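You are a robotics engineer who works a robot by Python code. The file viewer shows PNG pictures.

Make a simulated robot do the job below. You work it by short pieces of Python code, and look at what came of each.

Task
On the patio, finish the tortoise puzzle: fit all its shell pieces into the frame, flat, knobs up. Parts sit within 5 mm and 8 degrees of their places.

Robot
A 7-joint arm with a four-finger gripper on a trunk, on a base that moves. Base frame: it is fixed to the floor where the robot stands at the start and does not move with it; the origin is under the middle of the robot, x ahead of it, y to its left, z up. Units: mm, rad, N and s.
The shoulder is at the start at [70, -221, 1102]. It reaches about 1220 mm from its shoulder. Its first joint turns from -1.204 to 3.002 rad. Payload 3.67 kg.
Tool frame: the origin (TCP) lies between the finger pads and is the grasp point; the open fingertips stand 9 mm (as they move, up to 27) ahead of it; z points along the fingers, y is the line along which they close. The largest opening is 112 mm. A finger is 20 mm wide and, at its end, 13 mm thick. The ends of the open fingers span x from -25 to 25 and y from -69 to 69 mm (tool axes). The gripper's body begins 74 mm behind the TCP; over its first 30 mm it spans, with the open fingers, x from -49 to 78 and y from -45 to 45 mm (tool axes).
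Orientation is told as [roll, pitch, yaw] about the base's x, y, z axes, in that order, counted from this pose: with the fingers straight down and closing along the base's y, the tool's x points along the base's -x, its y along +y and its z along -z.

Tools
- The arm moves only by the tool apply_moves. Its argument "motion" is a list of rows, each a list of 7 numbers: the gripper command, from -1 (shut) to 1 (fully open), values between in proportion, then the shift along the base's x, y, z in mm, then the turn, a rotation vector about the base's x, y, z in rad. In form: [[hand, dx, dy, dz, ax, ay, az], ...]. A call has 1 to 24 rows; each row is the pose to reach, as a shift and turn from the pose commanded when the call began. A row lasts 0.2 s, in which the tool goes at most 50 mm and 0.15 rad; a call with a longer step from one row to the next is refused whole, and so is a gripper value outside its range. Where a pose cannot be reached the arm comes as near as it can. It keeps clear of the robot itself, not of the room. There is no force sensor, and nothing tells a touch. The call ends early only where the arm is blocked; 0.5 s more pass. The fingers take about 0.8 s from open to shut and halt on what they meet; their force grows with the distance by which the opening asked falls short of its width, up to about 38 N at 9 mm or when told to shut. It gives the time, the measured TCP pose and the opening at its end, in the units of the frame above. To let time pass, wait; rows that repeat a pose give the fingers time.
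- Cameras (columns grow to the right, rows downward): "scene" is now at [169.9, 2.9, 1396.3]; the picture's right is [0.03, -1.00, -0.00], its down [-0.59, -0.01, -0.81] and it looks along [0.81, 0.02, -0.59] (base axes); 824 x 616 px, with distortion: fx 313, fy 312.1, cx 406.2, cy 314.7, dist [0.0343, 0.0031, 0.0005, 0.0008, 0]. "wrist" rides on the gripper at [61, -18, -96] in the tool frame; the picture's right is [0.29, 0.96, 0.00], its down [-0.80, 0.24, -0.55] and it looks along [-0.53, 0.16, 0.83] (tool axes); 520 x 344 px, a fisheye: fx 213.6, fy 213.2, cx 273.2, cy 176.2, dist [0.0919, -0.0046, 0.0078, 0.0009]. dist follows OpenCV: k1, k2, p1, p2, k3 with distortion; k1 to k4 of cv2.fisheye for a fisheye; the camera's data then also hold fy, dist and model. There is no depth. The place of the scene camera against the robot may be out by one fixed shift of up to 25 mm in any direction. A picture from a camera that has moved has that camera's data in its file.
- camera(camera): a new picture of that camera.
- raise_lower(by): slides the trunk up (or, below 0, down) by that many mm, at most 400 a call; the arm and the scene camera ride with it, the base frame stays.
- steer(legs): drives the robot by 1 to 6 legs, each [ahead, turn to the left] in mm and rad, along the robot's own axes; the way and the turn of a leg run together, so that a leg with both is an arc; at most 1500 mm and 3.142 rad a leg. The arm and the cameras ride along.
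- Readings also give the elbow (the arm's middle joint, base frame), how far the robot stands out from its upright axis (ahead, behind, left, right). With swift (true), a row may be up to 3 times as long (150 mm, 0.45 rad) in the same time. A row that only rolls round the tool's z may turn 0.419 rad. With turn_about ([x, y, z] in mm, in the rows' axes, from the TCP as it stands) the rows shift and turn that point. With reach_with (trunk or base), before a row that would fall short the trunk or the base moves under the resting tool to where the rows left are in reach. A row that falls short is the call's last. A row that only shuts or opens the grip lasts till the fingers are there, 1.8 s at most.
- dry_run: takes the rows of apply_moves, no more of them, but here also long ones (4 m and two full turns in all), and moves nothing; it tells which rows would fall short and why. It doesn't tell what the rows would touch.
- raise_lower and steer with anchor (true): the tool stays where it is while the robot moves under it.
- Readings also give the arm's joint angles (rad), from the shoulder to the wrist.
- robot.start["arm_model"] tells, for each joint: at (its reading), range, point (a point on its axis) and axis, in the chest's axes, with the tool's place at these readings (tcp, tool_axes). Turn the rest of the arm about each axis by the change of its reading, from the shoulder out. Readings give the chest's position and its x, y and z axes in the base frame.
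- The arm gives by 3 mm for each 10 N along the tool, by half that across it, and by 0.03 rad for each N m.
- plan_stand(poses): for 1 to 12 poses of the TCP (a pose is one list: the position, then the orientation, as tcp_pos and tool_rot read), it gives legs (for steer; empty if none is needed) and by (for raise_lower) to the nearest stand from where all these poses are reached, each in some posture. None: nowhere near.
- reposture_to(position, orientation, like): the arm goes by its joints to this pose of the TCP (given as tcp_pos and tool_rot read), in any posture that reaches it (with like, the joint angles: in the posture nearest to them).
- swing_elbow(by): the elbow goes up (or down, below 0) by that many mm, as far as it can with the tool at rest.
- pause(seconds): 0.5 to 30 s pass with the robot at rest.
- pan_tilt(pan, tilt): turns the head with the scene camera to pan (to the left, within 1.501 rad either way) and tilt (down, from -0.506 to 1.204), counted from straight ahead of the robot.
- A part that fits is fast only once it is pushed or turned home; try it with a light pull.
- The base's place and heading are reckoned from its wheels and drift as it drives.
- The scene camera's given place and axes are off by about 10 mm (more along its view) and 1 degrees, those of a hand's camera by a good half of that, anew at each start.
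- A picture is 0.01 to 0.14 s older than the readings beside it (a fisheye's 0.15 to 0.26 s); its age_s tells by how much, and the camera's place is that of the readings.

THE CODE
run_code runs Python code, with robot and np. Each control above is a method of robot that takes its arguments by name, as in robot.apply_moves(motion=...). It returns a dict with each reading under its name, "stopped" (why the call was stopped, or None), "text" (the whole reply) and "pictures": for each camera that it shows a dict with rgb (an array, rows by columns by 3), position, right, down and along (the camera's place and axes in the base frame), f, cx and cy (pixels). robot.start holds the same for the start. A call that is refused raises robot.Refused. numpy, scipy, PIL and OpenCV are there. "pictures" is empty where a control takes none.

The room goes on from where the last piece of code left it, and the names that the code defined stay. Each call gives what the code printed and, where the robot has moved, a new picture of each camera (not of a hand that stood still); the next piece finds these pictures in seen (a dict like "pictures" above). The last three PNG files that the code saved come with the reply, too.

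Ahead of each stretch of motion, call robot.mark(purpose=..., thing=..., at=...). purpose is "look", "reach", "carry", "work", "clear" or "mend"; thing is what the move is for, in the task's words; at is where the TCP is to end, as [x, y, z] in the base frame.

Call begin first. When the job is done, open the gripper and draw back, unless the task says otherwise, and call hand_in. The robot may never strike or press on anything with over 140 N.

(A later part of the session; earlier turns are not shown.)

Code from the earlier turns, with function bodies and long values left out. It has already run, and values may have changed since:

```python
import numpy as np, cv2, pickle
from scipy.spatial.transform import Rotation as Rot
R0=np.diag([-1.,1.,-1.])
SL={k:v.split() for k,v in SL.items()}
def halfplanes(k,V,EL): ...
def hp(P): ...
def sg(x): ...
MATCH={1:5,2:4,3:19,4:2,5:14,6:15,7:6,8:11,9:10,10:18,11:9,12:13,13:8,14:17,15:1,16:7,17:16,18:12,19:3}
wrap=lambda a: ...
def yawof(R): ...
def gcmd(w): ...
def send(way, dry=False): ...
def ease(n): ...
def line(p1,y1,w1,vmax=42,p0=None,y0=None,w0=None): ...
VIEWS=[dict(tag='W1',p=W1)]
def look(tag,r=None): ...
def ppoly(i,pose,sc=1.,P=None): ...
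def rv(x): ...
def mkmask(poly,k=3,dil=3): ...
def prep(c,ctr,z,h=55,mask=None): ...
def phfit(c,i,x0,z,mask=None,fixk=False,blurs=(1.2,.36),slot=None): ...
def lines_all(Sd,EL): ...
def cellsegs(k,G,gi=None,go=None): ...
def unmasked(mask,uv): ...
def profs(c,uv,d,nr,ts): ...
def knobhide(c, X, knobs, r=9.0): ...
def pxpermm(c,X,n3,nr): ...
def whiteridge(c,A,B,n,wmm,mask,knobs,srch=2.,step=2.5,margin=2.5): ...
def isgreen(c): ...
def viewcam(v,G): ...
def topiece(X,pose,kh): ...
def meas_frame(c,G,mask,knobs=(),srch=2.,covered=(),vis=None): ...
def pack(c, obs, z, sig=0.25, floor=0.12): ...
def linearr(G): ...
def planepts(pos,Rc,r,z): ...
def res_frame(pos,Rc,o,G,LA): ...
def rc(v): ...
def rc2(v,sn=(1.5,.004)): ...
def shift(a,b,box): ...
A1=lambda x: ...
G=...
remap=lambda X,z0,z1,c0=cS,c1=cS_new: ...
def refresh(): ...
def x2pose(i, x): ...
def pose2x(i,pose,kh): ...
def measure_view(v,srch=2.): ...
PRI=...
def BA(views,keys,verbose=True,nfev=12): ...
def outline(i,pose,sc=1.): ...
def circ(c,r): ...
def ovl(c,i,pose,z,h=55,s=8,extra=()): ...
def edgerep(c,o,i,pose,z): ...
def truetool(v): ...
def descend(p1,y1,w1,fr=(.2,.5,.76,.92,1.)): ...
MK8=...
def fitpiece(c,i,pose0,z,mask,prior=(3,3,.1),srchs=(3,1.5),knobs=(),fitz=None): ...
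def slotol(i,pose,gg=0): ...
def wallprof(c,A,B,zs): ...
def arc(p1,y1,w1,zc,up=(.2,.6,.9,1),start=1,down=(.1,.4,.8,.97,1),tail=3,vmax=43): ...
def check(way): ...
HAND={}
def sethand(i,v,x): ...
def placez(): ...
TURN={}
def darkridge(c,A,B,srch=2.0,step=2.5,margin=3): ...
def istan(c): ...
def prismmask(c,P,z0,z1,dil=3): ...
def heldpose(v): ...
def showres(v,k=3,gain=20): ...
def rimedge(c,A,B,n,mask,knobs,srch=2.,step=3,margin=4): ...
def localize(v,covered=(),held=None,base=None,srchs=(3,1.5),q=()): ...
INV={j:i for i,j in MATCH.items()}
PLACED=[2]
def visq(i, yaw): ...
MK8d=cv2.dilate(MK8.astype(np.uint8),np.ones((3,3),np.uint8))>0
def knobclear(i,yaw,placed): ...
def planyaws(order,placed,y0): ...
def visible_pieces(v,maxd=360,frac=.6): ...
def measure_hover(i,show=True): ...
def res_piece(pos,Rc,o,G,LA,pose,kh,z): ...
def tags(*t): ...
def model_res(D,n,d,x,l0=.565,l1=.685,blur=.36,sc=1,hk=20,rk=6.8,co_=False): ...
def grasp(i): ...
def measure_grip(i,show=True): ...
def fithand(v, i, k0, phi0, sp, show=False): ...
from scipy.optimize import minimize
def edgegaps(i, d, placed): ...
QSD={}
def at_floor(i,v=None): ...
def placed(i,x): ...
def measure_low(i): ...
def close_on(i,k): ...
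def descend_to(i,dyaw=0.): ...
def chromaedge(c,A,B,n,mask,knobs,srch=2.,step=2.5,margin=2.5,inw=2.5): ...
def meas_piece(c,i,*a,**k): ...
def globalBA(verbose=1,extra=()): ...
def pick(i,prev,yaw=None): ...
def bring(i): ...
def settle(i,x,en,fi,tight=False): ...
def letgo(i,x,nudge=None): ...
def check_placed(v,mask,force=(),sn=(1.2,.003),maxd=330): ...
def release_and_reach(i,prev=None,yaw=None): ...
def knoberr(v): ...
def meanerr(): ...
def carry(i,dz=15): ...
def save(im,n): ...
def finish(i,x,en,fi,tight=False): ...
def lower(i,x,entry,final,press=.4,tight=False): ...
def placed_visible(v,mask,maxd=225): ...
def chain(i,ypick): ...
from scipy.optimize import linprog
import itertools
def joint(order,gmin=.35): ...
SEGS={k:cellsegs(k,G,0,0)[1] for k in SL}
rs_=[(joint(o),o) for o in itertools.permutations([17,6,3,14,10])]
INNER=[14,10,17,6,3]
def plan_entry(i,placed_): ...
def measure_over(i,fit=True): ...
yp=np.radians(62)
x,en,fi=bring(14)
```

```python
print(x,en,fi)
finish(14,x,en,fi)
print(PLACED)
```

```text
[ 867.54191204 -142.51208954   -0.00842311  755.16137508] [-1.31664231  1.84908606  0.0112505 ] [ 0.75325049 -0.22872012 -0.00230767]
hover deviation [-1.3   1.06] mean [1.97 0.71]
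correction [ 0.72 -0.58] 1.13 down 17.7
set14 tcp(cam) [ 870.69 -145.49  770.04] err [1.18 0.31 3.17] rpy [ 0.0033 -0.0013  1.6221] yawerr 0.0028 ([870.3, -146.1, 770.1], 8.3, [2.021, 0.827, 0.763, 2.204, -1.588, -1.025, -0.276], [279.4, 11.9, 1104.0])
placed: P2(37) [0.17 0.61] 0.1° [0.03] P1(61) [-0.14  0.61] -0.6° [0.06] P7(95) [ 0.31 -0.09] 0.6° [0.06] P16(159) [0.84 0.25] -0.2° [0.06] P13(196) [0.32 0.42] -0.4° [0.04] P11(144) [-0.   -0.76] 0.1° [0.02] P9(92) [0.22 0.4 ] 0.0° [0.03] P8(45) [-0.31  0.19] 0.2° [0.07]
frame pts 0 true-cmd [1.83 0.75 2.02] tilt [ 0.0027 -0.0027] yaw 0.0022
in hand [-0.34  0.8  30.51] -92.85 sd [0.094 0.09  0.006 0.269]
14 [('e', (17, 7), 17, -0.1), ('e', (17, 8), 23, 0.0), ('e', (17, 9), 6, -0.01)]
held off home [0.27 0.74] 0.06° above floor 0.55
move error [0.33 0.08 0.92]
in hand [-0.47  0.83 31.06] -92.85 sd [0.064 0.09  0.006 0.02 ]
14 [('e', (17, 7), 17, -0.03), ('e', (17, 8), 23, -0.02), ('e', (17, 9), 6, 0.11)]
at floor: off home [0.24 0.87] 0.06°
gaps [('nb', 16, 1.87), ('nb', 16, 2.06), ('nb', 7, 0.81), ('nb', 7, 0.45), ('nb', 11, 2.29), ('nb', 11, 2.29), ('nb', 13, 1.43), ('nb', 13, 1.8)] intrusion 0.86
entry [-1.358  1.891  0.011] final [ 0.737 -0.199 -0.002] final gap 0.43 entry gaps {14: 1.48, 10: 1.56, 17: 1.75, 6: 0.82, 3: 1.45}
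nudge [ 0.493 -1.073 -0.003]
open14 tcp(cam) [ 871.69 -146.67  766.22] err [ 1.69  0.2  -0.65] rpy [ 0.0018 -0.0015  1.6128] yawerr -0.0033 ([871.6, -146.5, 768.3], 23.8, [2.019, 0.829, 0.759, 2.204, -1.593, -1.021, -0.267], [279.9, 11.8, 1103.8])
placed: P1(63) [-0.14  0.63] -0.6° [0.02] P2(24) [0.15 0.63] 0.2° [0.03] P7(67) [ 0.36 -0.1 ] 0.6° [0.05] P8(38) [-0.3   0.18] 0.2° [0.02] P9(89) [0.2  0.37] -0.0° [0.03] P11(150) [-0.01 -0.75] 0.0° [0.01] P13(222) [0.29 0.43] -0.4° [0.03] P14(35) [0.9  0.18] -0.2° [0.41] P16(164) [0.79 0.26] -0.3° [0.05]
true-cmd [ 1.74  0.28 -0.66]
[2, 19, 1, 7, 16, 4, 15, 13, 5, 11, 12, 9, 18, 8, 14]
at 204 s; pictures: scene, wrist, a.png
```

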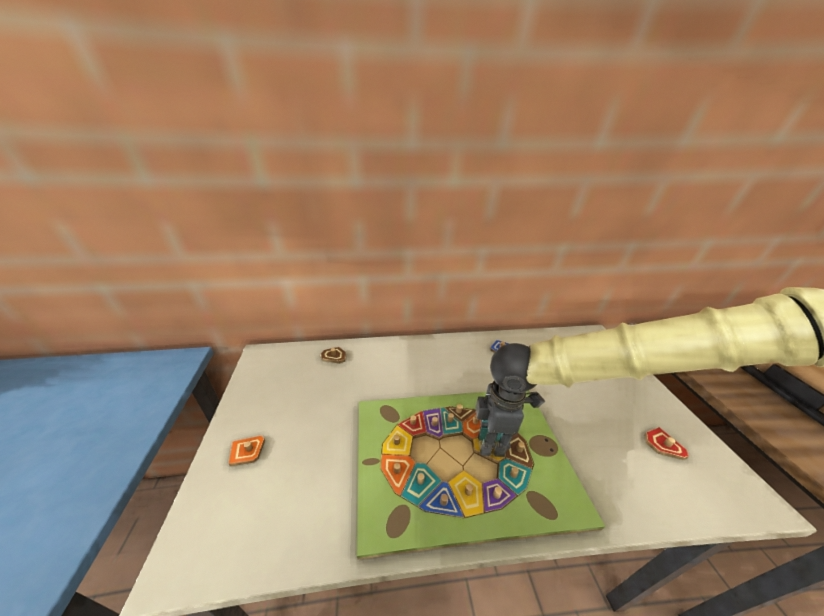

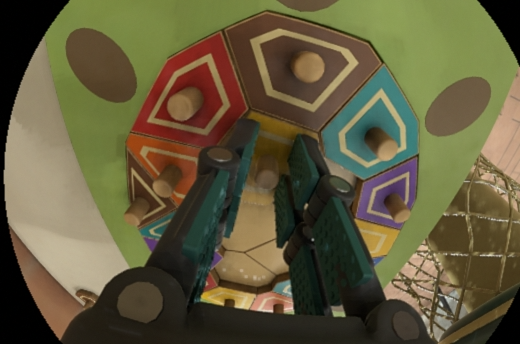

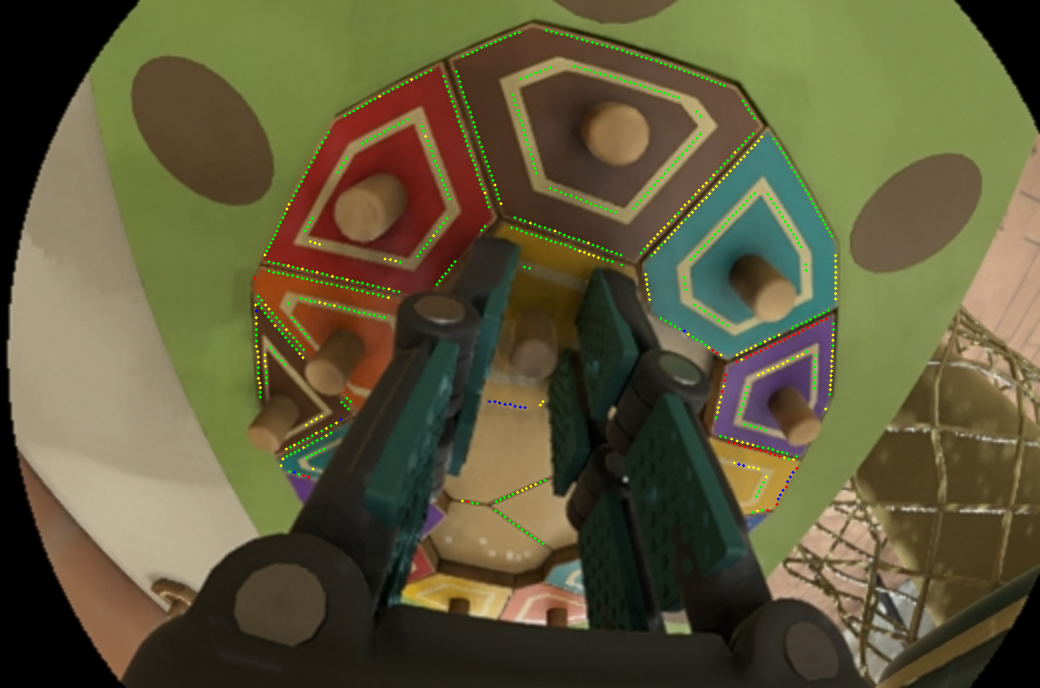

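```python
yp=np.radians(97); assert chain(10,yp)
pick(10,14,yp)
x,en,fi=bring(10)
```

```text
rows 15 yaw 97.0
hover10 tcp(cam) [1223.86 -219.66  833.17] err [ 0.63  1.06 -0.83] rpy [ 0.0045 -0.0048  1.6897] yawerr -0.0033 ([1224.6, -219.8, 833.7], 51.9, [1.855, 0.613, 0.934, 1.241, -1.173, -1.222, -1.121], [280.1, 13.1, 1103.2])
P 10 pose [1223.087 -220.302    0.066] kh [ 819.9  -118.11] photometric kh [-1.07 -0.25] rms 0.16 n 102 e 13.5 view dz 0.24 [10]
descent [  0.3   -1.82 -72.91] z 760.8
low10 tcp(cam) [1224.39 -221.38  760.84] err [0.86 1.15 0.05] rpy [ 0.0058 -0.0039  1.6906] yawerr -0.0023 ([1225.6, -222.0, 761.6], 29.8, [1.766, 0.597, 0.927, 1.206, -1.197, -1.148, -1.129], [280.1, 13.0, 1103.0])
knob in tool [-2.58  2.81 33.43] n 58 rms 0.15 kh [ 819.98 -118.31] [10] tool vs cmd [ 2.22 -1.25  1.7 ]
grip10 tcp(cam) [1223.01 -221.72  760.01] err [ 1.67 -0.38  0.12] rpy [0.0052 0.0048 1.6912] yawerr -0.0018 ([1223.0, -220.9, 759.3], 8.3, [1.772, 0.597, 0.92, 1.216, -1.204, -1.147, -1.117], [280.0, 13.1, 1103.1])
in hand [-1.47  1.09 32.43] -93.51 sd [0.078 0.078 0.004 0.192]
10 [('e', (18, 17), 28, -0.02), ('e', (18, 9), 19, 0.03), ('e', (18, 10), 3, 0.11), ('w', (18, 9), 3, -0.08)]
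turned in the grip -0.51°
entry [ 0.821  1.05  -0.002] final [ 0.397 -1.236  0.002] final gap 0.72 entry gaps {10: 1.55, 17: 1.76, 6: 0.84, 3: 1.44}
rows 16 yaw 93.3
over10 tcp(cam) [ 819.74 -115.56  787.4 ] err [0.48 2.81 0.83] rpy [0.0041 0.0013 1.6321] yawerr 0.0045 ([819.4, -115.6, 787.0], 8.3, [2.058, 0.785, 0.768, 2.316, -1.606, -1.025, -0.141], [279.9, 13.3, 1102.9])
placed: P2(79) [0.15 0.6 ] 0.2° [0.03] P19(66) [-0.17  0.4 ] 0.0° [0.02] P1(78) [-0.05  0.66] -0.4° [0.09] P7(121) [ 0.49 -0.08] 0.6° [0.13] P16(105) [0.89 0.35] -0.3° [0.13] P13(75) [0.34 0.42] -0.4° [0.05] P11(166) [ 0.03 -0.82] 0.0° [0.07] P9(110) [0.19 0.31] 0.0° [0.07] P8(25) [-0.34  0.28] 0.1° [0.11] P14(155) [0.52 0.21] -0.4° [0.39]
frame pts 3 true-cmd [ 2.08  2.28 -1.05] tilt [0.0019 0.0001] yaw 0.0033
in hand [-1.54  1.24 32.39] -93.96 sd [0.093 0.08  0.004 0.288]
10 [('e', (18, 17), 28, 0.02), ('e', (18, 9), 19, 0.02), ('e', (18, 10), 1, -0.04), ('w', (18, 9), 1, -0.17)]
held off home [-0.03  3.67] -0.52° above floor 15.29
entry [ 0.636  1.162 -0.005] final [ 0.269 -1.166 -0.   ] final gap 0.68 entry gaps {10: 1.39, 17: 1.75, 6: 0.82, 3: 1.43}
at 213 s; pictures: scene, wrist, a.png
```

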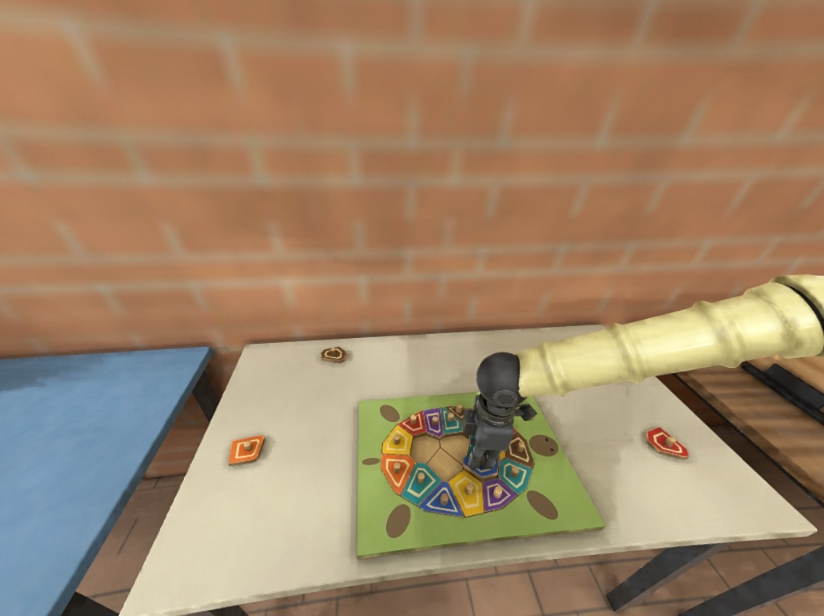

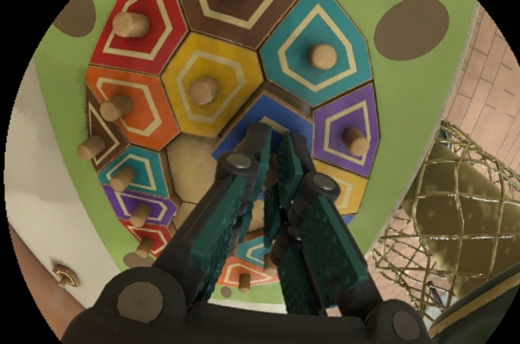

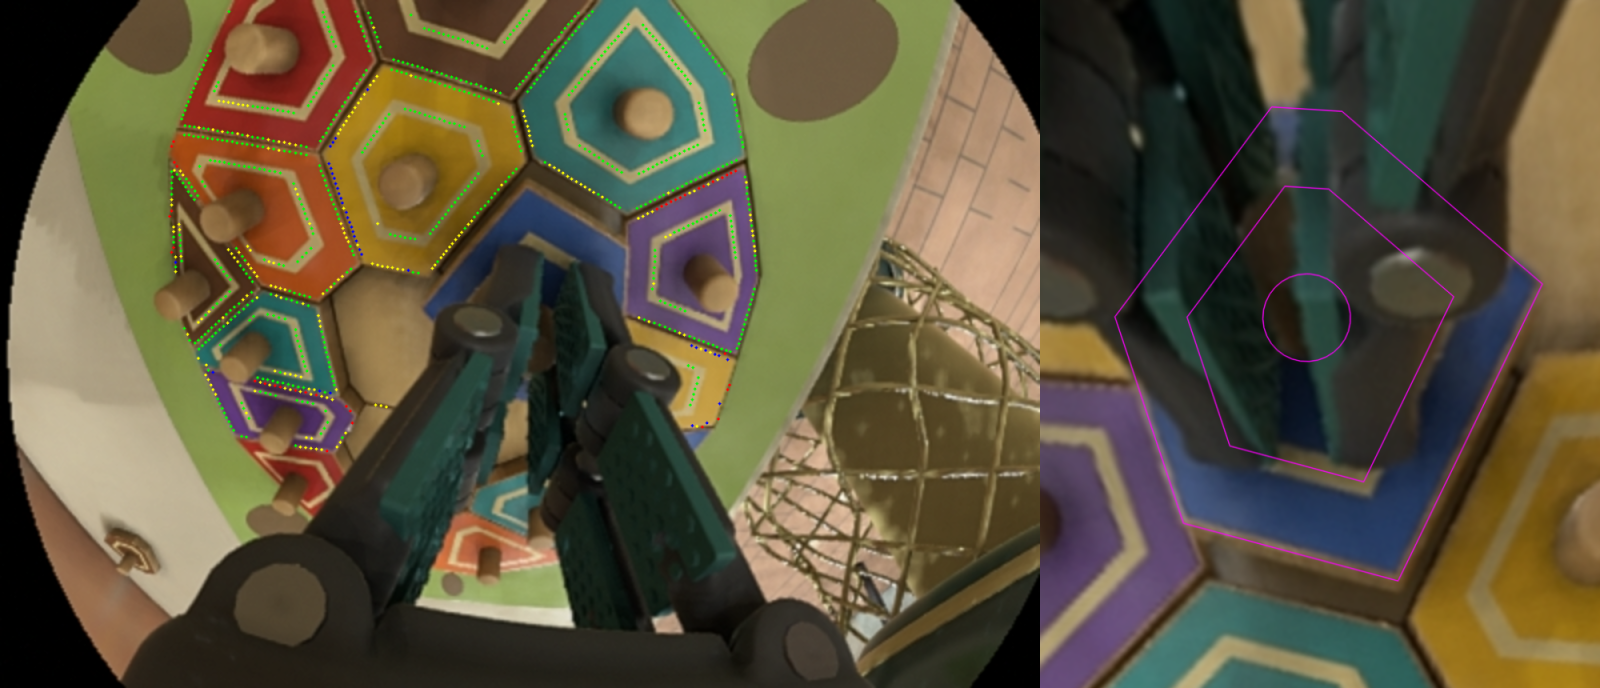

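```python
finish(10,x,en,fi)
print(PLACED)
```

```text
hover deviation [-0.69  2.57] mean [1.91 0.81]
correction [ 0.35 -1.35] 0.25 down 15.7
set10 tcp(cam) [ 819.58 -119.99  770.19] err [ 0.28  1.78 -0.69] rpy [0.0028 0.0011 1.6301] yawerr -0.0057 ([819.7, -120.0, 769.0], 8.3, [2.026, 0.787, 0.759, 2.309, -1.644, -1.014, -0.131], [279.9, 13.3, 1103.4])
placed: P2(82) [0.18 0.56] 0.2° [0.05] P19(66) [-0.14  0.35] 0.0° [0.05] P1(79) [-0.01  0.66] -0.3° [0.04] P7(129) [ 0.53 -0.06] 0.7° [0.05] P16(112) [0.92 0.41] -0.3° [0.07] P13(89) [0.41 0.49] -0.5° [0.10] P11(166) [ 0.13 -0.78] 0.0° [0.12] P9(108) [-0.3   0.13] -0.3° [0.52] P8(29) [-0.2   0.37] 0.1° [0.17] P14(132) [0.52 0.25] -0.4° [0.04]
frame pts 1 true-cmd [ 2.2   1.37 -2.08] tilt [0.0013 0.0007] yaw -0.0053
in hand [-1.38  1.22 32.18] -94.02 sd [0.092 0.079 0.004 0.288]
10 [('e', (18, 17), 28, 0.04), ('e', (18, 9), 19, 0.02), ('e', (18, 10), 3, 0.69), ('w', (18, 9), 1, -0.28)]
held off home [ 0.17 -0.82] -0.59° above floor -1.21
move error [ 0.12 -0.91 -1.03]
in hand [-1.11  1.21 30.97] -94.04 sd [0.067 0.076 0.004 0.02 ]
10 [('e', (18, 17), 29, 0.04), ('e', (18, 9), 20, -0.0), ('e', (18, 10), 3, 0.38), ('w', (18, 9), 2, 0.07)]
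at floor: off home [ 0.2  -1.08] -0.61°
gaps [('nb', 14, 1.12), ('nb', 14, 0.95), ('nb', 8, 2.61), ('nb', 8, 2.08), ('nb', 9, 1.18), ('nb', 9, 1.02), ('nb', 11, 1.0), ('nb', 11, 0.61)] intrusion -0.56
entry [ 0.394  0.641 -0.006] final [-0.117 -1.115  0.001] final gap 0.76 entry gaps {10: 1.4, 17: 1.85, 6: 0.85, 3: 1.38}
open10 tcp(cam) [ 819.77 -120.83  770.4 ] err [ 0.47  0.94 -0.48] rpy [0.0031 0.0026 1.6385] yawerr 0.0026 ([819.2, -120.0, 769.9], 23.6, [2.028, 0.789, 0.759, 2.309, -1.642, -1.014, -0.141], [279.8, 13.3, 1103.4])
placed: P1(78) [-0.01  0.66] -0.3° [0.01] P2(82) [0.19 0.55] 0.2° [0.01] P7(129) [ 0.54 -0.06] 0.7° [0.01] P8(17) [-0.19  0.4 ] 0.1° [0.03] P9(104) [-0.37  0.1 ] -0.4° [0.07] P10(48) [ 0.19 -0.57] -0.2° [0.51] P11(185) [ 0.13 -0.77] -0.0° [0.01] P13(87) [0.4  0.49] -0.4° [0.00] P14(152) [0.53 0.24] -0.4° [0.02] P16(112) [0.94 0.42] -0.3° [0.02] P19(58) [-0.13  0.34] 0.0° [0.02]
true-cmd [ 2.38  1.75 -1.73]
[2, 19, 1, 7, 16, 4, 15, 13, 5, 11, 12, 9, 18, 8, 14, 10]
at 215 s; pictures: scene, wrist, a.png
```

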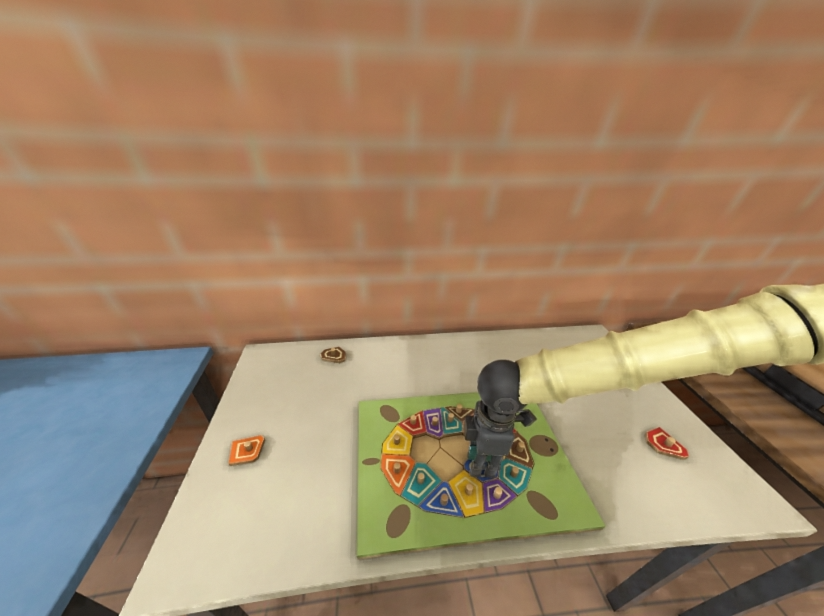

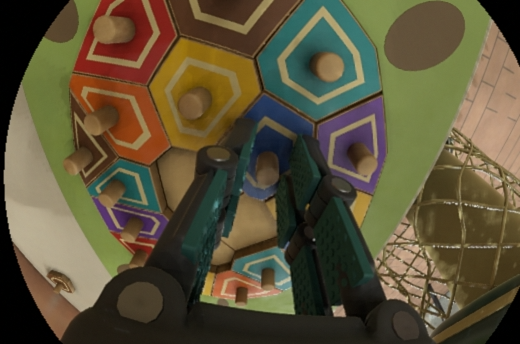

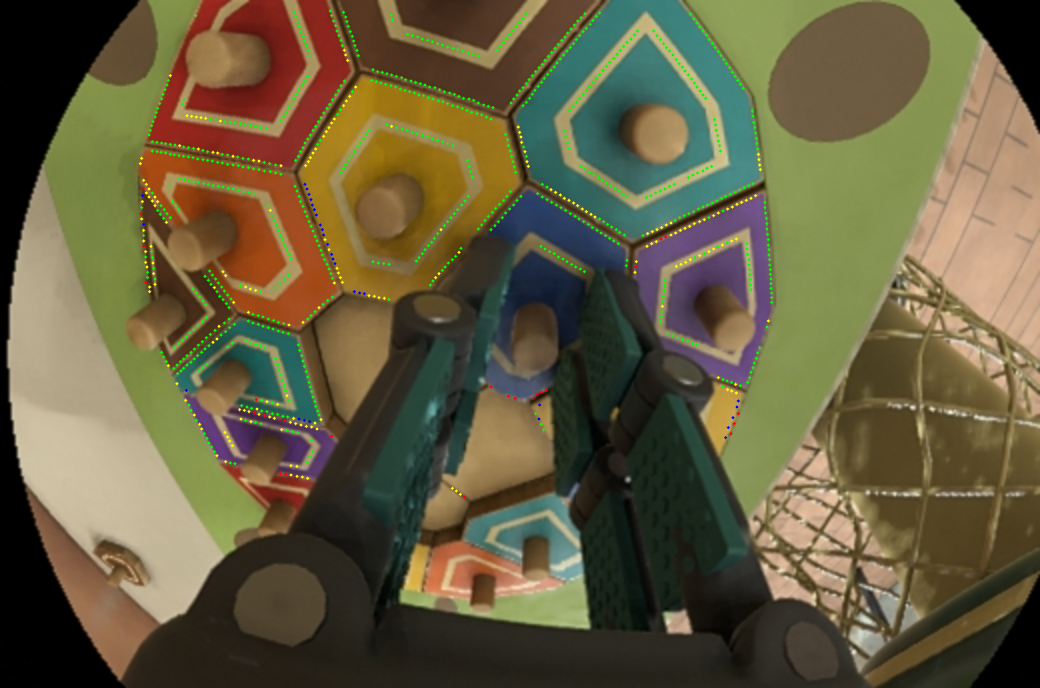

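```python
yp=np.radians(105); assert chain(17,yp)
pick(17,10,yp)
x,en,fi=bring(17)
```

```text
rows 16 yaw 105.0
hover17 tcp(cam) [ 936.95 -548.95  832.21] err [-0.36 -3.48 -1.79] rpy [-0.0036 -0.0012  1.8303] yawerr -0.0023 ([936.4, -549.8, 830.2], 52.4, [2.382, 1.457, 0.599, 1.838, -1.536, -1.388, -1.405], [279.9, 9.3, 1102.4])
P 17 pose [ 937.198 -547.929    2.694] kh [869.71 -71.15] photometric kh [2.7  1.24] rms 0.12 n 97 e 16.2 view dz -1.02 [17]
descent [  1.22   0.04 -70.67] z 761.9
low17 tcp(cam) [ 939.65 -544.52  759.42] err [ 1.13  0.9  -2.49] rpy [-0.0029 -0.0013  1.8291] yawerr -0.0035 ([939.8, -544.9, 759.5], 30.1, [2.278, 1.401, 0.534, 1.81, -1.541, -1.215, -1.396], [279.2, 10.9, 1102.2])
knob in tool [ 1.81  2.93 30.21] n 68 rms 0.08 kh [869.76 -71.25] [17] tool vs cmd [ 1.34  3.53 -0.38]
grip17 tcp(cam) [ 938.07 -549.88  760.32] err [ 0.85 -1.04 -1.87] rpy [-0.0026 -0.0043  1.827 ] yawerr -0.0056 ([938.1, -548.7, 760.5], 8.4, [2.283, 1.412, 0.534, 1.81, -1.545, -1.222, -1.405], [279.3, 10.6, 1102.3])
in hand [-0.72  0.86 30.69] 48.85 sd [0.078 0.065 0.003 0.165]
17 [('e', (16, 3), 3, -0.14), ('e', (16, 15), 6, -0.13), ('e', (16, 18), 19, -0.0), ('e', (16, 19), 32, -0.0), ('w', (16, 18), 4, -0.12), ('w', (16, 19), 7, 0.07)]
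turned in the grip -0.71°
entry [-2.049  1.668  0.001] final [ 0.775 -0.467 -0.004] final gap 0.45 entry gaps {17: 1.52, 6: 0.85, 3: 1.38}
rows 25 yaw -48.9
over17 tcp(cam) [864.49 -71.79 784.19] err [-1.57 -0.85 -0.63] rpy [-0.001   0.0016 -0.8517] yawerr 0.0015 ([864.2, -70.7, 783.7], 8.4, [2.065, 0.641, 0.761, 2.196, -1.508, -0.951, 2.311], [279.1, 11.3, 1101.8])
placed: P2(19) [0.17 0.52] 0.1° [0.04] P19(100) [-0.19  0.25] -0.1° [0.12] P4(111) [ 0.84 -0.28] 0.5° [0.10] P15(128) [ 0.12 -0.23] -0.1° [0.06] P5(19) [0.06 0.34] -0.3° [0.05] P11(91) [ 0.15 -0.75] 0.0° [0.02] P12(41) [0.18 0.39] -0.3° [0.04] P9(113) [-0.48  0.19] -0.3° [0.14] P18(19) [-0.16  0.4 ] -0.4° [0.36] P8(152) [-0.44  0.42] 0.0° [0.26] P14(46) [0.62 0.3 ] -0.6° [0.11] P10(102) [ 0.25 -0.6 ] -0.2° [0.07]
frame pts 28 true-cmd [-1.99 -0.2  -1.51] tilt [-0.0012  0.0031] yaw 0.0027
in hand [-0.85  0.93 30.85] 50.12 sd [0.09  0.066 0.003 0.207]
17 [('e', (16, 3), 3, -0.0), ('e', (16, 15), 6, -0.0), ('e', (16, 18), 17, -0.04), ('e', (16, 19), 28, -0.03), ('w', (16, 18), 4, 0.05), ('w', (16, 19), 7, 0.07)]
held off home [-4.52  0.15] 1.39° above floor 14.62
entry [-2.24   1.783  0.001] final [ 0.763 -0.439 -0.005] final gap 0.43 entry gaps {17: 1.48, 6: 0.84, 3: 1.41}
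at 230 s; pictures: scene, wrist, a.png
```

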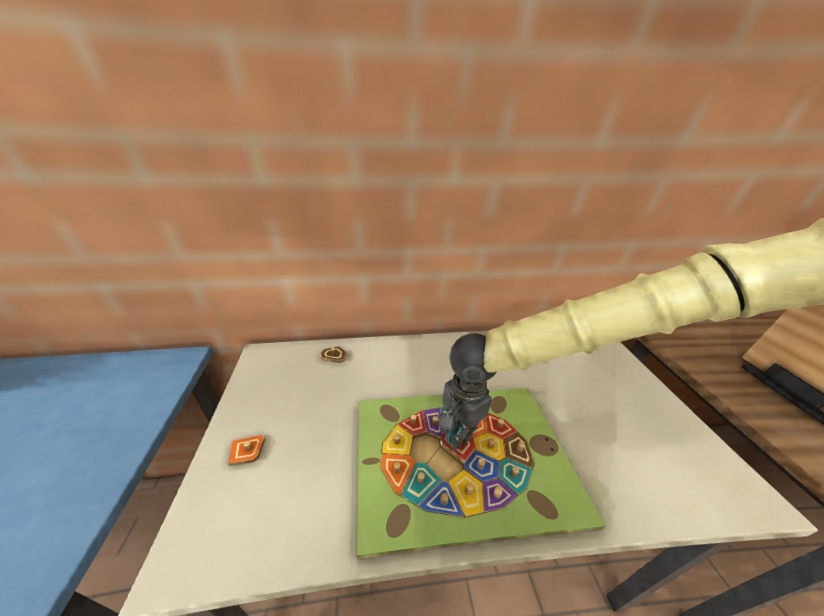

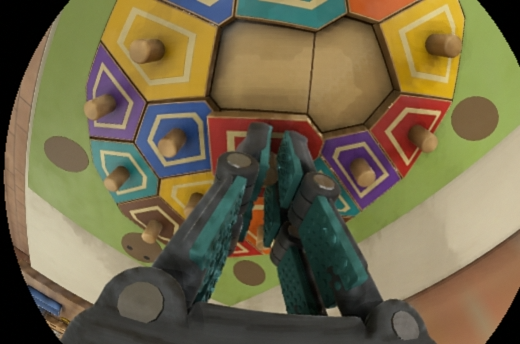

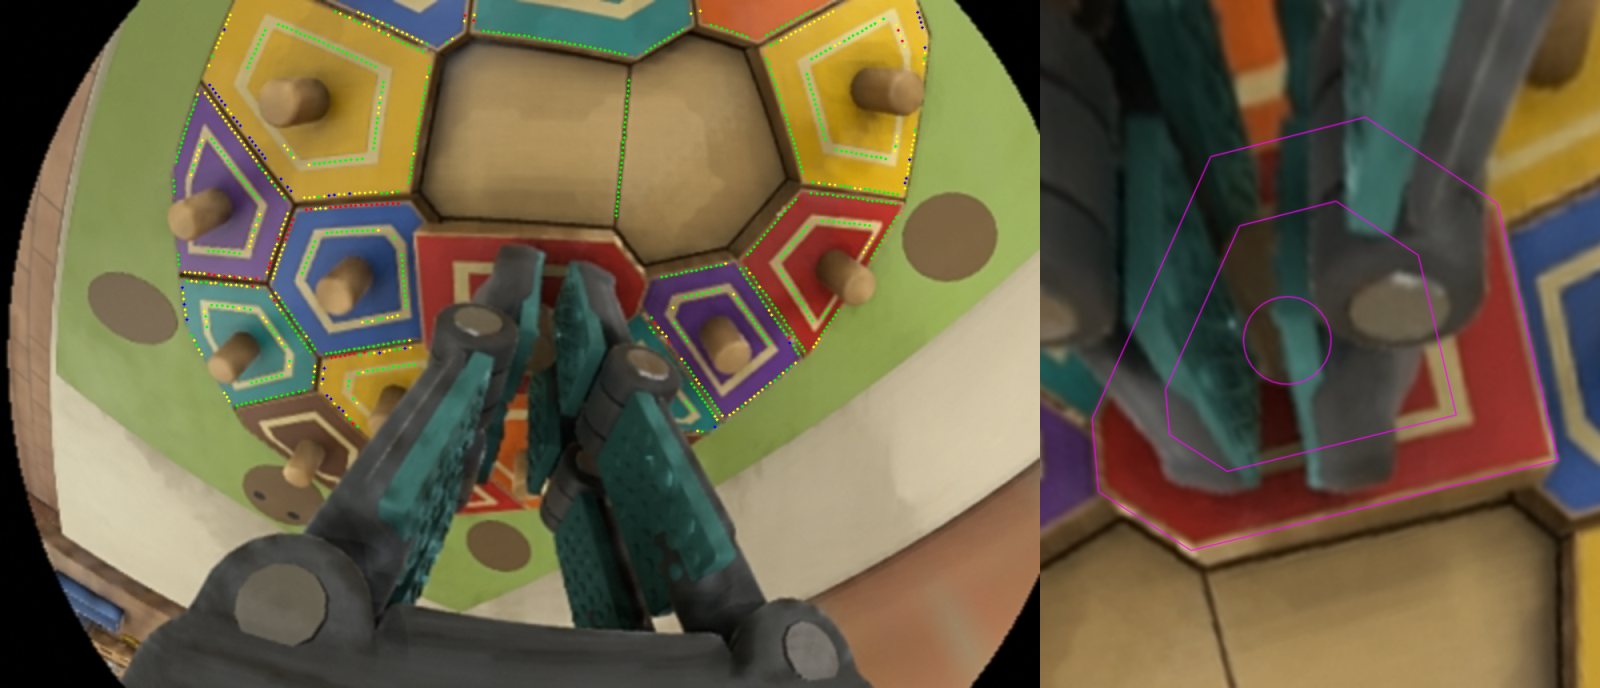

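```python
finish(17,x,en,fi)
print(PLACED)
```

```text
hover deviation [-2.38 -1.4 ] mean [1.75 0.88]
correction [1.21 1.01] -1.3 down 15.0
set17 tcp(cam) [870.24 -73.17 770.02] err [ 0.32 -1.29  0.22] rpy [ 0.0006 -0.0002 -0.8772] yawerr 0.0048 ([868.7, -72.8, 768.5], 8.4, [2.046, 0.628, 0.745, 2.178, -1.525, -0.93, 2.337], [278.9, 11.4, 1101.8])
placed: P2(28) [0.15 0.51] 0.1° [0.03] P19(114) [-0.25  0.17] -0.1° [0.09] P4(124) [ 0.81 -0.28] 0.5° [0.03] P15(106) [ 0.11 -0.24] -0.1° [0.02] P13(52) [0.45 0.55] -0.5° [0.08] P11(92) [ 0.11 -0.65] -0.0° [0.11] P12(25) [0.17 0.41] -0.3° [0.02] P9(119) [-0.5   0.26] -0.3° [0.08] P8(151) [-0.46  0.44] 0.0° [0.02] P14(51) [0.82 0.13] -0.5° [0.26] P10(114) [ 0.27 -0.56] -0.3° [0.04]
frame pts 31 true-cmd [-0.37 -0.01 -0.75] tilt [0.0003 0.003 ] yaw 0.0050
in hand [-1.    0.91 31.16] 50.04 sd [0.091 0.066 0.003 0.209]
17 [('e', (16, 3), 3, -0.14), ('e', (16, 15), 6, -0.06), ('e', (16, 18), 17, -0.09), ('e', (16, 19), 28, -0.02), ('w', (16, 18), 4, 0.05), ('w', (16, 19), 6, 0.03)]
held off home [ 1.07 -0.75] -0.21° above floor 0.06
move error [1.62 0.19 0.76]
in hand [-1.02  0.9  31.22] 50.04 sd [0.054 0.065 0.003 0.02 ]
17 [('e', (16, 3), 3, -0.12), ('e', (16, 15), 6, -0.03), ('e', (16, 18), 17, -0.07), ('e', (16, 19), 28, -0.02), ('w', (16, 18), 4, 0.05), ('w', (16, 19), 6, 0.03)]
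at floor: off home [ 1.08 -0.77] -0.21°
gaps [('nb', 7, 0.64), ('nb', 7, 0.23), ('nb', 2, 0.73), ('nb', 2, 0.49), ('nb', 19, 0.87), ('nb', 19, 0.85), ('nb', 10, 1.5), ('nb', 10, 1.56), ('nb', 14, 0.24), ('nb', 14, 0.38)] intrusion -0.89
entry [-2.45   1.92   0.001] final [ 0.717 -0.591 -0.005] final gap 0.48 entry gaps {17: 1.42, 6: 0.82, 3: 1.41}
open17 tcp(cam) [870.78 -72.33 769.63] err [ 0.86 -0.45 -0.17] rpy [ 0.0008 -0.0003 -0.8823] yawerr -0.0002 ([871.0, -72.3, 768.2], 23.7, [2.037, 0.634, 0.752, 2.175, -1.532, -0.935, 2.344], [279.1, 11.3, 1102.1])
placed: P4(125) [ 0.8  -0.27] 0.4° [0.01] P7(32) [ 0.61 -0.21] 0.7° [0.16] P8(158) [-0.44  0.44] -0.1° [0.01] P9(122) [-0.51  0.28] -0.3° [0.02] P10(116) [ 0.29 -0.52] -0.3° [0.04] P11(94) [ 0.11 -0.62] -0.0° [0.02] P13(44) [0.47 0.55] -0.5° [0.02] P14(33) [0.84 0.09] -0.5° [0.04] P15(107) [ 0.1  -0.26] -0.1° [0.02] P16(30) [0.89 0.46] -0.2° [0.06] P17(50) [ 1.06 -0.59] -0.3° [0.18] P19(98) [-0.26  0.2 ] -0.2° [0.04]
true-cmd [-1.09  0.43 -2.9 ]
[2, 19, 1, 7, 16, 4, 15, 13, 5, 11, 12, 9, 18, 8, 14, 10, 17]
at 233 s; pictures: scene, wrist, a.png
```

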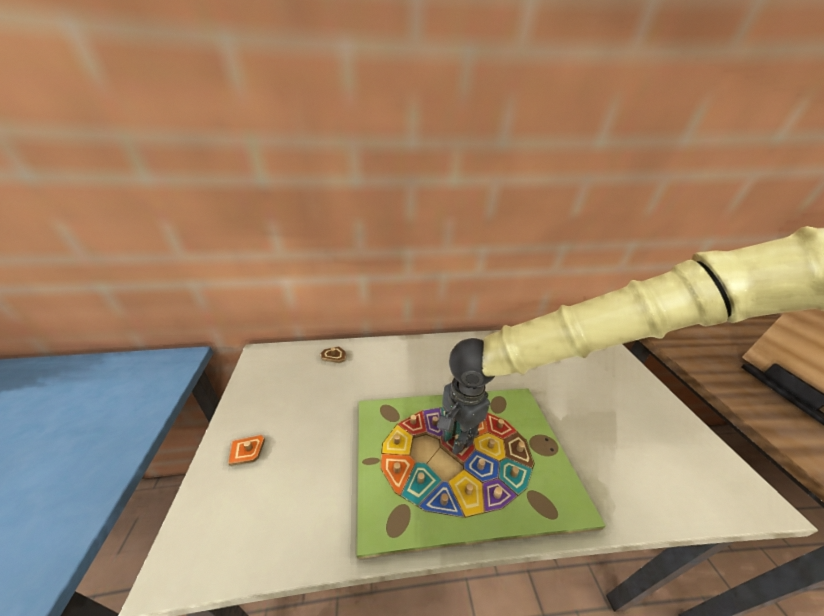

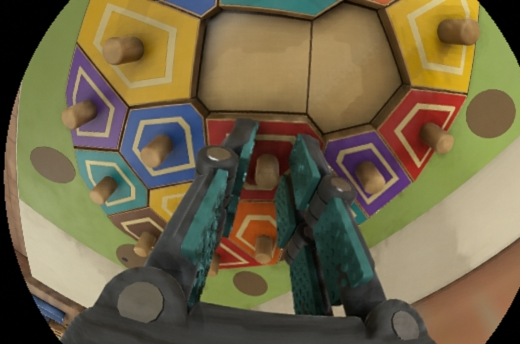

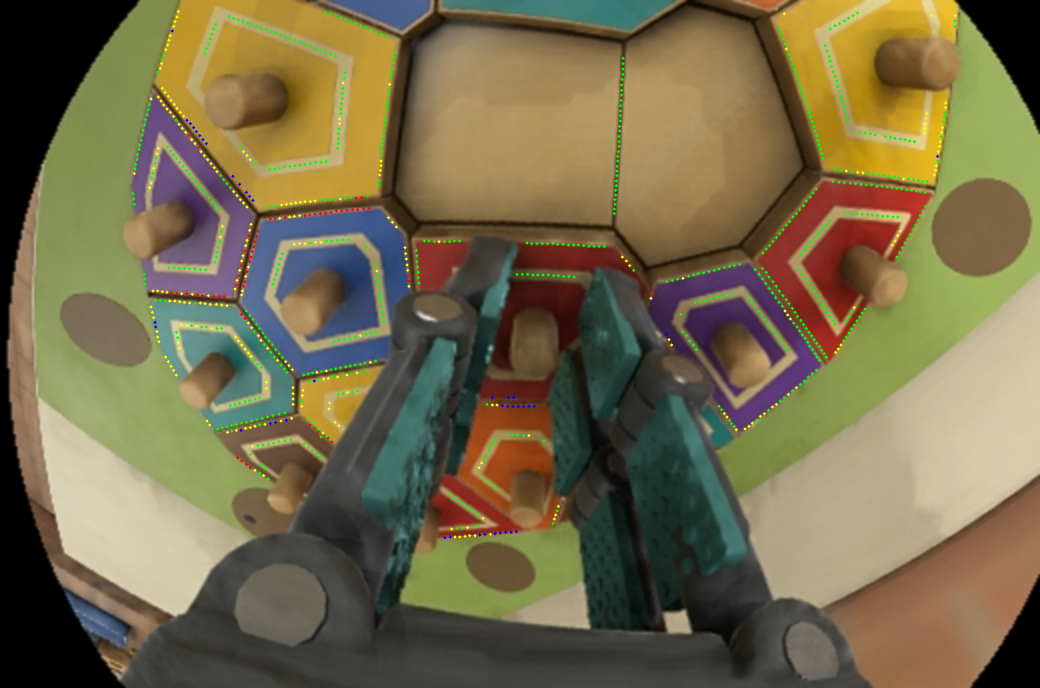

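```python
import inspect
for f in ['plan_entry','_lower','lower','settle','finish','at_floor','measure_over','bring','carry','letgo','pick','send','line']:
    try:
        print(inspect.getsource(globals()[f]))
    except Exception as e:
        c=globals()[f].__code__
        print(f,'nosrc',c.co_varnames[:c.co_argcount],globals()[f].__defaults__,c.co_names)
for i in PLACED: print(i, np.round(G['q%d'%i],3))
```

```text
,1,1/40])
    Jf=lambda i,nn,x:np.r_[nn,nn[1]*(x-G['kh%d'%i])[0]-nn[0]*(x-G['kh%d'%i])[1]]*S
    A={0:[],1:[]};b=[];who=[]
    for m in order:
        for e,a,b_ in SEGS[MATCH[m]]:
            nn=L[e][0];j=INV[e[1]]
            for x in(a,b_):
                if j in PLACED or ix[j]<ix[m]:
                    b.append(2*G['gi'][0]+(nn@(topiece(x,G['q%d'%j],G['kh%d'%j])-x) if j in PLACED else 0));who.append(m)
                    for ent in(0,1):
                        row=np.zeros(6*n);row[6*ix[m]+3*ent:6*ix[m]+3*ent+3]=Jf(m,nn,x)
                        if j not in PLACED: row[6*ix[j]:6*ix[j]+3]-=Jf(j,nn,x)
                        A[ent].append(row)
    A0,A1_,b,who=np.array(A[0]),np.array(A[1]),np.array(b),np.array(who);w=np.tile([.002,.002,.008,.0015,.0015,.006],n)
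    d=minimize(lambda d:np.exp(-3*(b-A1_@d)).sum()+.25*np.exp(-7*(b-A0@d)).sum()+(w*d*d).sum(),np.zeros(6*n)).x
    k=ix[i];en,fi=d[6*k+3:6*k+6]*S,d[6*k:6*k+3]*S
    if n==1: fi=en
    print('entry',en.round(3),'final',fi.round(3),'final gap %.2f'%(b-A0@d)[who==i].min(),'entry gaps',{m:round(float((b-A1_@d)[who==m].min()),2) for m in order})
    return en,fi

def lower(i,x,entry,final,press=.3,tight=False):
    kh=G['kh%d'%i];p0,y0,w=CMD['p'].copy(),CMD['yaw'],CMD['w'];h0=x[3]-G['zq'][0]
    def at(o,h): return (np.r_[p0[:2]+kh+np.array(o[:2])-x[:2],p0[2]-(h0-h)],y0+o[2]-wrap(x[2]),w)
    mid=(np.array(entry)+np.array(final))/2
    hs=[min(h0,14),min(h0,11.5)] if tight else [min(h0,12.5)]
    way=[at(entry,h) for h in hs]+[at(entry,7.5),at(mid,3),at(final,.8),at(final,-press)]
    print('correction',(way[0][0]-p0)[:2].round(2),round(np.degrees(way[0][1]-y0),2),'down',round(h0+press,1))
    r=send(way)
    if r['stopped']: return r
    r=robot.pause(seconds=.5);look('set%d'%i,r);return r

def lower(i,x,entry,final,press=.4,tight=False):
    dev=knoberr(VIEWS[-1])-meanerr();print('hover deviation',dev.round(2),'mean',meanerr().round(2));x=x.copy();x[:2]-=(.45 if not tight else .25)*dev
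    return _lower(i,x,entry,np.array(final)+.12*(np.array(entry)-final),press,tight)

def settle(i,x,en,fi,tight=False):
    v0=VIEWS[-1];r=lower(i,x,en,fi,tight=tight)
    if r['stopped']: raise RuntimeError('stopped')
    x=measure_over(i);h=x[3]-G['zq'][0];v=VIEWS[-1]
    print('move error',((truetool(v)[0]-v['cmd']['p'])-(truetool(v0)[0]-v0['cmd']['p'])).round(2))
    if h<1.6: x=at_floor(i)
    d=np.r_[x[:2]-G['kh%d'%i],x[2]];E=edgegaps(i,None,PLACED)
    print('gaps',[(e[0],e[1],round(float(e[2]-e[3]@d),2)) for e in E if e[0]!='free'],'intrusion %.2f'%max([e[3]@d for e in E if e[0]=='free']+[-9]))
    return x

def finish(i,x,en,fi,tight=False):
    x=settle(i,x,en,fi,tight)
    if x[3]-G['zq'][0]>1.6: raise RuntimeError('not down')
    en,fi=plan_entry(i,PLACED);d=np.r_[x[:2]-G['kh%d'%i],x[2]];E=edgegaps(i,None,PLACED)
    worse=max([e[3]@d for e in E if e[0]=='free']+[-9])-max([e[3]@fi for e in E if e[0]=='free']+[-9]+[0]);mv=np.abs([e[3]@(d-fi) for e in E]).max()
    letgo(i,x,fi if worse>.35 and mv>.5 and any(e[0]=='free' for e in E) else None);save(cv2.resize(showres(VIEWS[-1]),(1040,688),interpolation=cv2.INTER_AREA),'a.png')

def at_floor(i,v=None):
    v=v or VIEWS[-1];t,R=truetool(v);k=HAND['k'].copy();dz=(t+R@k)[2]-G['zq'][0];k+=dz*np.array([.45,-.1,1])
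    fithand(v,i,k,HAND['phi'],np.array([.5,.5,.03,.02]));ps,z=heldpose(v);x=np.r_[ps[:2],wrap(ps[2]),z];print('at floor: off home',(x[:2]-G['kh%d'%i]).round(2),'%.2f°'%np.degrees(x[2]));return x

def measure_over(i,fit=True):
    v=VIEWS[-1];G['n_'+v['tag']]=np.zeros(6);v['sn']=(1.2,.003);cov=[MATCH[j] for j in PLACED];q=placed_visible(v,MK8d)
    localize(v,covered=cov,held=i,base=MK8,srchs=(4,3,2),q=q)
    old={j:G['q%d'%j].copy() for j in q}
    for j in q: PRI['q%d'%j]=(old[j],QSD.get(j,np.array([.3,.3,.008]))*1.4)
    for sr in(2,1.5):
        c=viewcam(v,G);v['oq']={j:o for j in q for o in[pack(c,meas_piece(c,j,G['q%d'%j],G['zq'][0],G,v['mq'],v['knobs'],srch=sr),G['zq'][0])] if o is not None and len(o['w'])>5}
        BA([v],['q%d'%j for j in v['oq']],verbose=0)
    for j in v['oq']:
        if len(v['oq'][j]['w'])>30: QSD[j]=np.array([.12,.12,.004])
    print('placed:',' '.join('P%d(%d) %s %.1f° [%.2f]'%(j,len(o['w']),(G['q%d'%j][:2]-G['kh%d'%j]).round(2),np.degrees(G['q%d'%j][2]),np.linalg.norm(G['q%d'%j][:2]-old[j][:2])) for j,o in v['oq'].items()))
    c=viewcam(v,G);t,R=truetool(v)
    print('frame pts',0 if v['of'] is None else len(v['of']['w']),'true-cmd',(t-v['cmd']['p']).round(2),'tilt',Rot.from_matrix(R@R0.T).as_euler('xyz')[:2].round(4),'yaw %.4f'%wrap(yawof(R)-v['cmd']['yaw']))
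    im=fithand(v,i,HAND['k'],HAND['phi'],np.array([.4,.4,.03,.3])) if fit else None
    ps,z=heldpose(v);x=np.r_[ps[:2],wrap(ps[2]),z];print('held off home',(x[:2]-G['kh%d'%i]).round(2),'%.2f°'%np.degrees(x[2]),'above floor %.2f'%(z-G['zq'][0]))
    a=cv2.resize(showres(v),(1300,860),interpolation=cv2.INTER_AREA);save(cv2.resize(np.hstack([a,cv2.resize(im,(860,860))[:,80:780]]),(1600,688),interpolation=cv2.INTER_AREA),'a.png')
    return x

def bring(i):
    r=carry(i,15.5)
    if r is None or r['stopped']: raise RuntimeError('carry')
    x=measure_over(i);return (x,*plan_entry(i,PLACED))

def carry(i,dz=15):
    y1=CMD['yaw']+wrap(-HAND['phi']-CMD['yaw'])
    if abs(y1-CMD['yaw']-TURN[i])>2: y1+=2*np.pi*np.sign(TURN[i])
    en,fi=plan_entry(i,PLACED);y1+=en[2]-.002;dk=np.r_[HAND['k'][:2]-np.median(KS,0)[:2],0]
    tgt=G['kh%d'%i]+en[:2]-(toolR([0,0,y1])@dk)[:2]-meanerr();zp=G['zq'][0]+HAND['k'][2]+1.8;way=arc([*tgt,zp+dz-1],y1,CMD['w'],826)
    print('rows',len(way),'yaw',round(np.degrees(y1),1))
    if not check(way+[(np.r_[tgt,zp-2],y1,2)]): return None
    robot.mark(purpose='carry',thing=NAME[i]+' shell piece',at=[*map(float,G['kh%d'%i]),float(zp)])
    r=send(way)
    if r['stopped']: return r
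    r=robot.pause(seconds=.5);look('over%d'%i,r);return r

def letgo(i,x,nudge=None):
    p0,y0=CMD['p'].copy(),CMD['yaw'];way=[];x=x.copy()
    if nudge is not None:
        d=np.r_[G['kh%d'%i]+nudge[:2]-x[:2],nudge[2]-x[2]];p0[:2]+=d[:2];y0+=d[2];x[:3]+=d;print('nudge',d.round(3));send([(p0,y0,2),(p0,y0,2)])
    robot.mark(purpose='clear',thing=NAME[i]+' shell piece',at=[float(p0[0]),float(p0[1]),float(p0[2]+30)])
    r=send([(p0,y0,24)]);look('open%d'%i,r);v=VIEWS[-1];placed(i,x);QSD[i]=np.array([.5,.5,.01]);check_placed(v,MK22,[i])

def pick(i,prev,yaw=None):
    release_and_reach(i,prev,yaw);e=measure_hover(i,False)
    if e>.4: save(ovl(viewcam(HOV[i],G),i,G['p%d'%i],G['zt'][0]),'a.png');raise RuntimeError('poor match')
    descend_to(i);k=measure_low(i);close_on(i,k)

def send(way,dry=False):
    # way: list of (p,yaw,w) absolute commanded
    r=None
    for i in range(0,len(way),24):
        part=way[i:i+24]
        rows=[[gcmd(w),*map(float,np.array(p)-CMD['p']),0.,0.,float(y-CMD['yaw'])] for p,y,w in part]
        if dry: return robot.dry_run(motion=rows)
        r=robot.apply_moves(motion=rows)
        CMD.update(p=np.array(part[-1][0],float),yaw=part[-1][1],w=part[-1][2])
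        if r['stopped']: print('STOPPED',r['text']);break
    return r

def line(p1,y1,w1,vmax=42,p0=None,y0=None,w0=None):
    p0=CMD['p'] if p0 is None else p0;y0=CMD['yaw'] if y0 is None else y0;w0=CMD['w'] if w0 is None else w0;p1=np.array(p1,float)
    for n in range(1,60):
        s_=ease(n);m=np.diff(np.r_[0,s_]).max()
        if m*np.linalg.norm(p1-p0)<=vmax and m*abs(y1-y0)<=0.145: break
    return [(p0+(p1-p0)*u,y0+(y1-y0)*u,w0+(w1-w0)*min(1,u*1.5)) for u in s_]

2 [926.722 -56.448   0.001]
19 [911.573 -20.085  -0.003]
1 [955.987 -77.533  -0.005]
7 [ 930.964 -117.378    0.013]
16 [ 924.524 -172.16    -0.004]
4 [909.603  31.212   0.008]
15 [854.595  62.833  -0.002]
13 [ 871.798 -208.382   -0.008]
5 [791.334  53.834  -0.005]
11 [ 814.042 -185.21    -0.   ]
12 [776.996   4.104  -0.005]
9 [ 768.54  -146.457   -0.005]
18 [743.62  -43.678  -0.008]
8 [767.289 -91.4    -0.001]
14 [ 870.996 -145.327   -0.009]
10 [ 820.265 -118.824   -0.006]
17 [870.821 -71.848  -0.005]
at 233 s; pictures: none, as the robot has not moved
```

```python
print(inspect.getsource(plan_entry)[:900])
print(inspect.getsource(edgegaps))
for order in([6,3],[3,6]):
    INNER=[14,10,17]+order
    print(order); plan_entry(order[0],PLACED)
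INNER=[14,10,17,6,3]
for m in (6,3):
    print(m,'kh',G['kh%d'%m].round(1))
    for e,a,b_ in SEGS[MATCH[m]]:
        nn=L[e][0];j=INV[e[1]]
        g=[2*G['gi'][0]+(nn@(topiece(x_,G['q%d'%j],G['kh%d'%j])-x_) if j in PLACED else 0) for x_ in (a,b_)]
        print('  nb',j,'n',nn.round(2),'a',np.round(a,1),'b',np.round(b_,1),'gap at home',np.round(g,2))
```

```text
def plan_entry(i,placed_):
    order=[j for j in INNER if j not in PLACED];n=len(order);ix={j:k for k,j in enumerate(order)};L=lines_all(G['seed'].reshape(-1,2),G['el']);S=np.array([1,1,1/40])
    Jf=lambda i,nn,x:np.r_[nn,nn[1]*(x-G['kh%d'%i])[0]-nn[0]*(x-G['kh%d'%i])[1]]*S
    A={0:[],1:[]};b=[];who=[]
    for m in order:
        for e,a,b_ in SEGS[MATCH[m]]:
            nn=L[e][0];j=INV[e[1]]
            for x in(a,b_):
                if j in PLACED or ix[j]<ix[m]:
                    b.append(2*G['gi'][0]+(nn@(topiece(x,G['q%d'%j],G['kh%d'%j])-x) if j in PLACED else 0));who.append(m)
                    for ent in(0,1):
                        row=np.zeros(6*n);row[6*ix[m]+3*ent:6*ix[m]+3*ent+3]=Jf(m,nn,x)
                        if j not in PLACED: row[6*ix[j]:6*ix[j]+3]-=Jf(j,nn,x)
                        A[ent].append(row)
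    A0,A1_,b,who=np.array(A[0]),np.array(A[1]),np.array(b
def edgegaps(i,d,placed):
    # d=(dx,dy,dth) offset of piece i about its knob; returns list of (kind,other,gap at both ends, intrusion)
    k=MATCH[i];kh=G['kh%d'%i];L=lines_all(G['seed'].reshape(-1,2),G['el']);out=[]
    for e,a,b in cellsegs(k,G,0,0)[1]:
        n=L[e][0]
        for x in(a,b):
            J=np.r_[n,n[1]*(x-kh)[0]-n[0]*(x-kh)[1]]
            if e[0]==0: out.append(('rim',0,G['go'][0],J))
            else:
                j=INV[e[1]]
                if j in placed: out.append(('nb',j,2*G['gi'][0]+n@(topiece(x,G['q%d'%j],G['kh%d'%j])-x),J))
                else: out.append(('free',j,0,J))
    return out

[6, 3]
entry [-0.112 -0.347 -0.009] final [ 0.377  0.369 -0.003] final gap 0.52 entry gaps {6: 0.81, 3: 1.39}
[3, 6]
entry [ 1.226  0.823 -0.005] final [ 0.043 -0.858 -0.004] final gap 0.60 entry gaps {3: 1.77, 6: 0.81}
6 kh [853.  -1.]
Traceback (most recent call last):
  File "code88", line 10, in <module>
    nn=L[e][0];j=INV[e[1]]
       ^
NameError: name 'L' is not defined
at 233 s; pictures: none, as the robot has not moved
```

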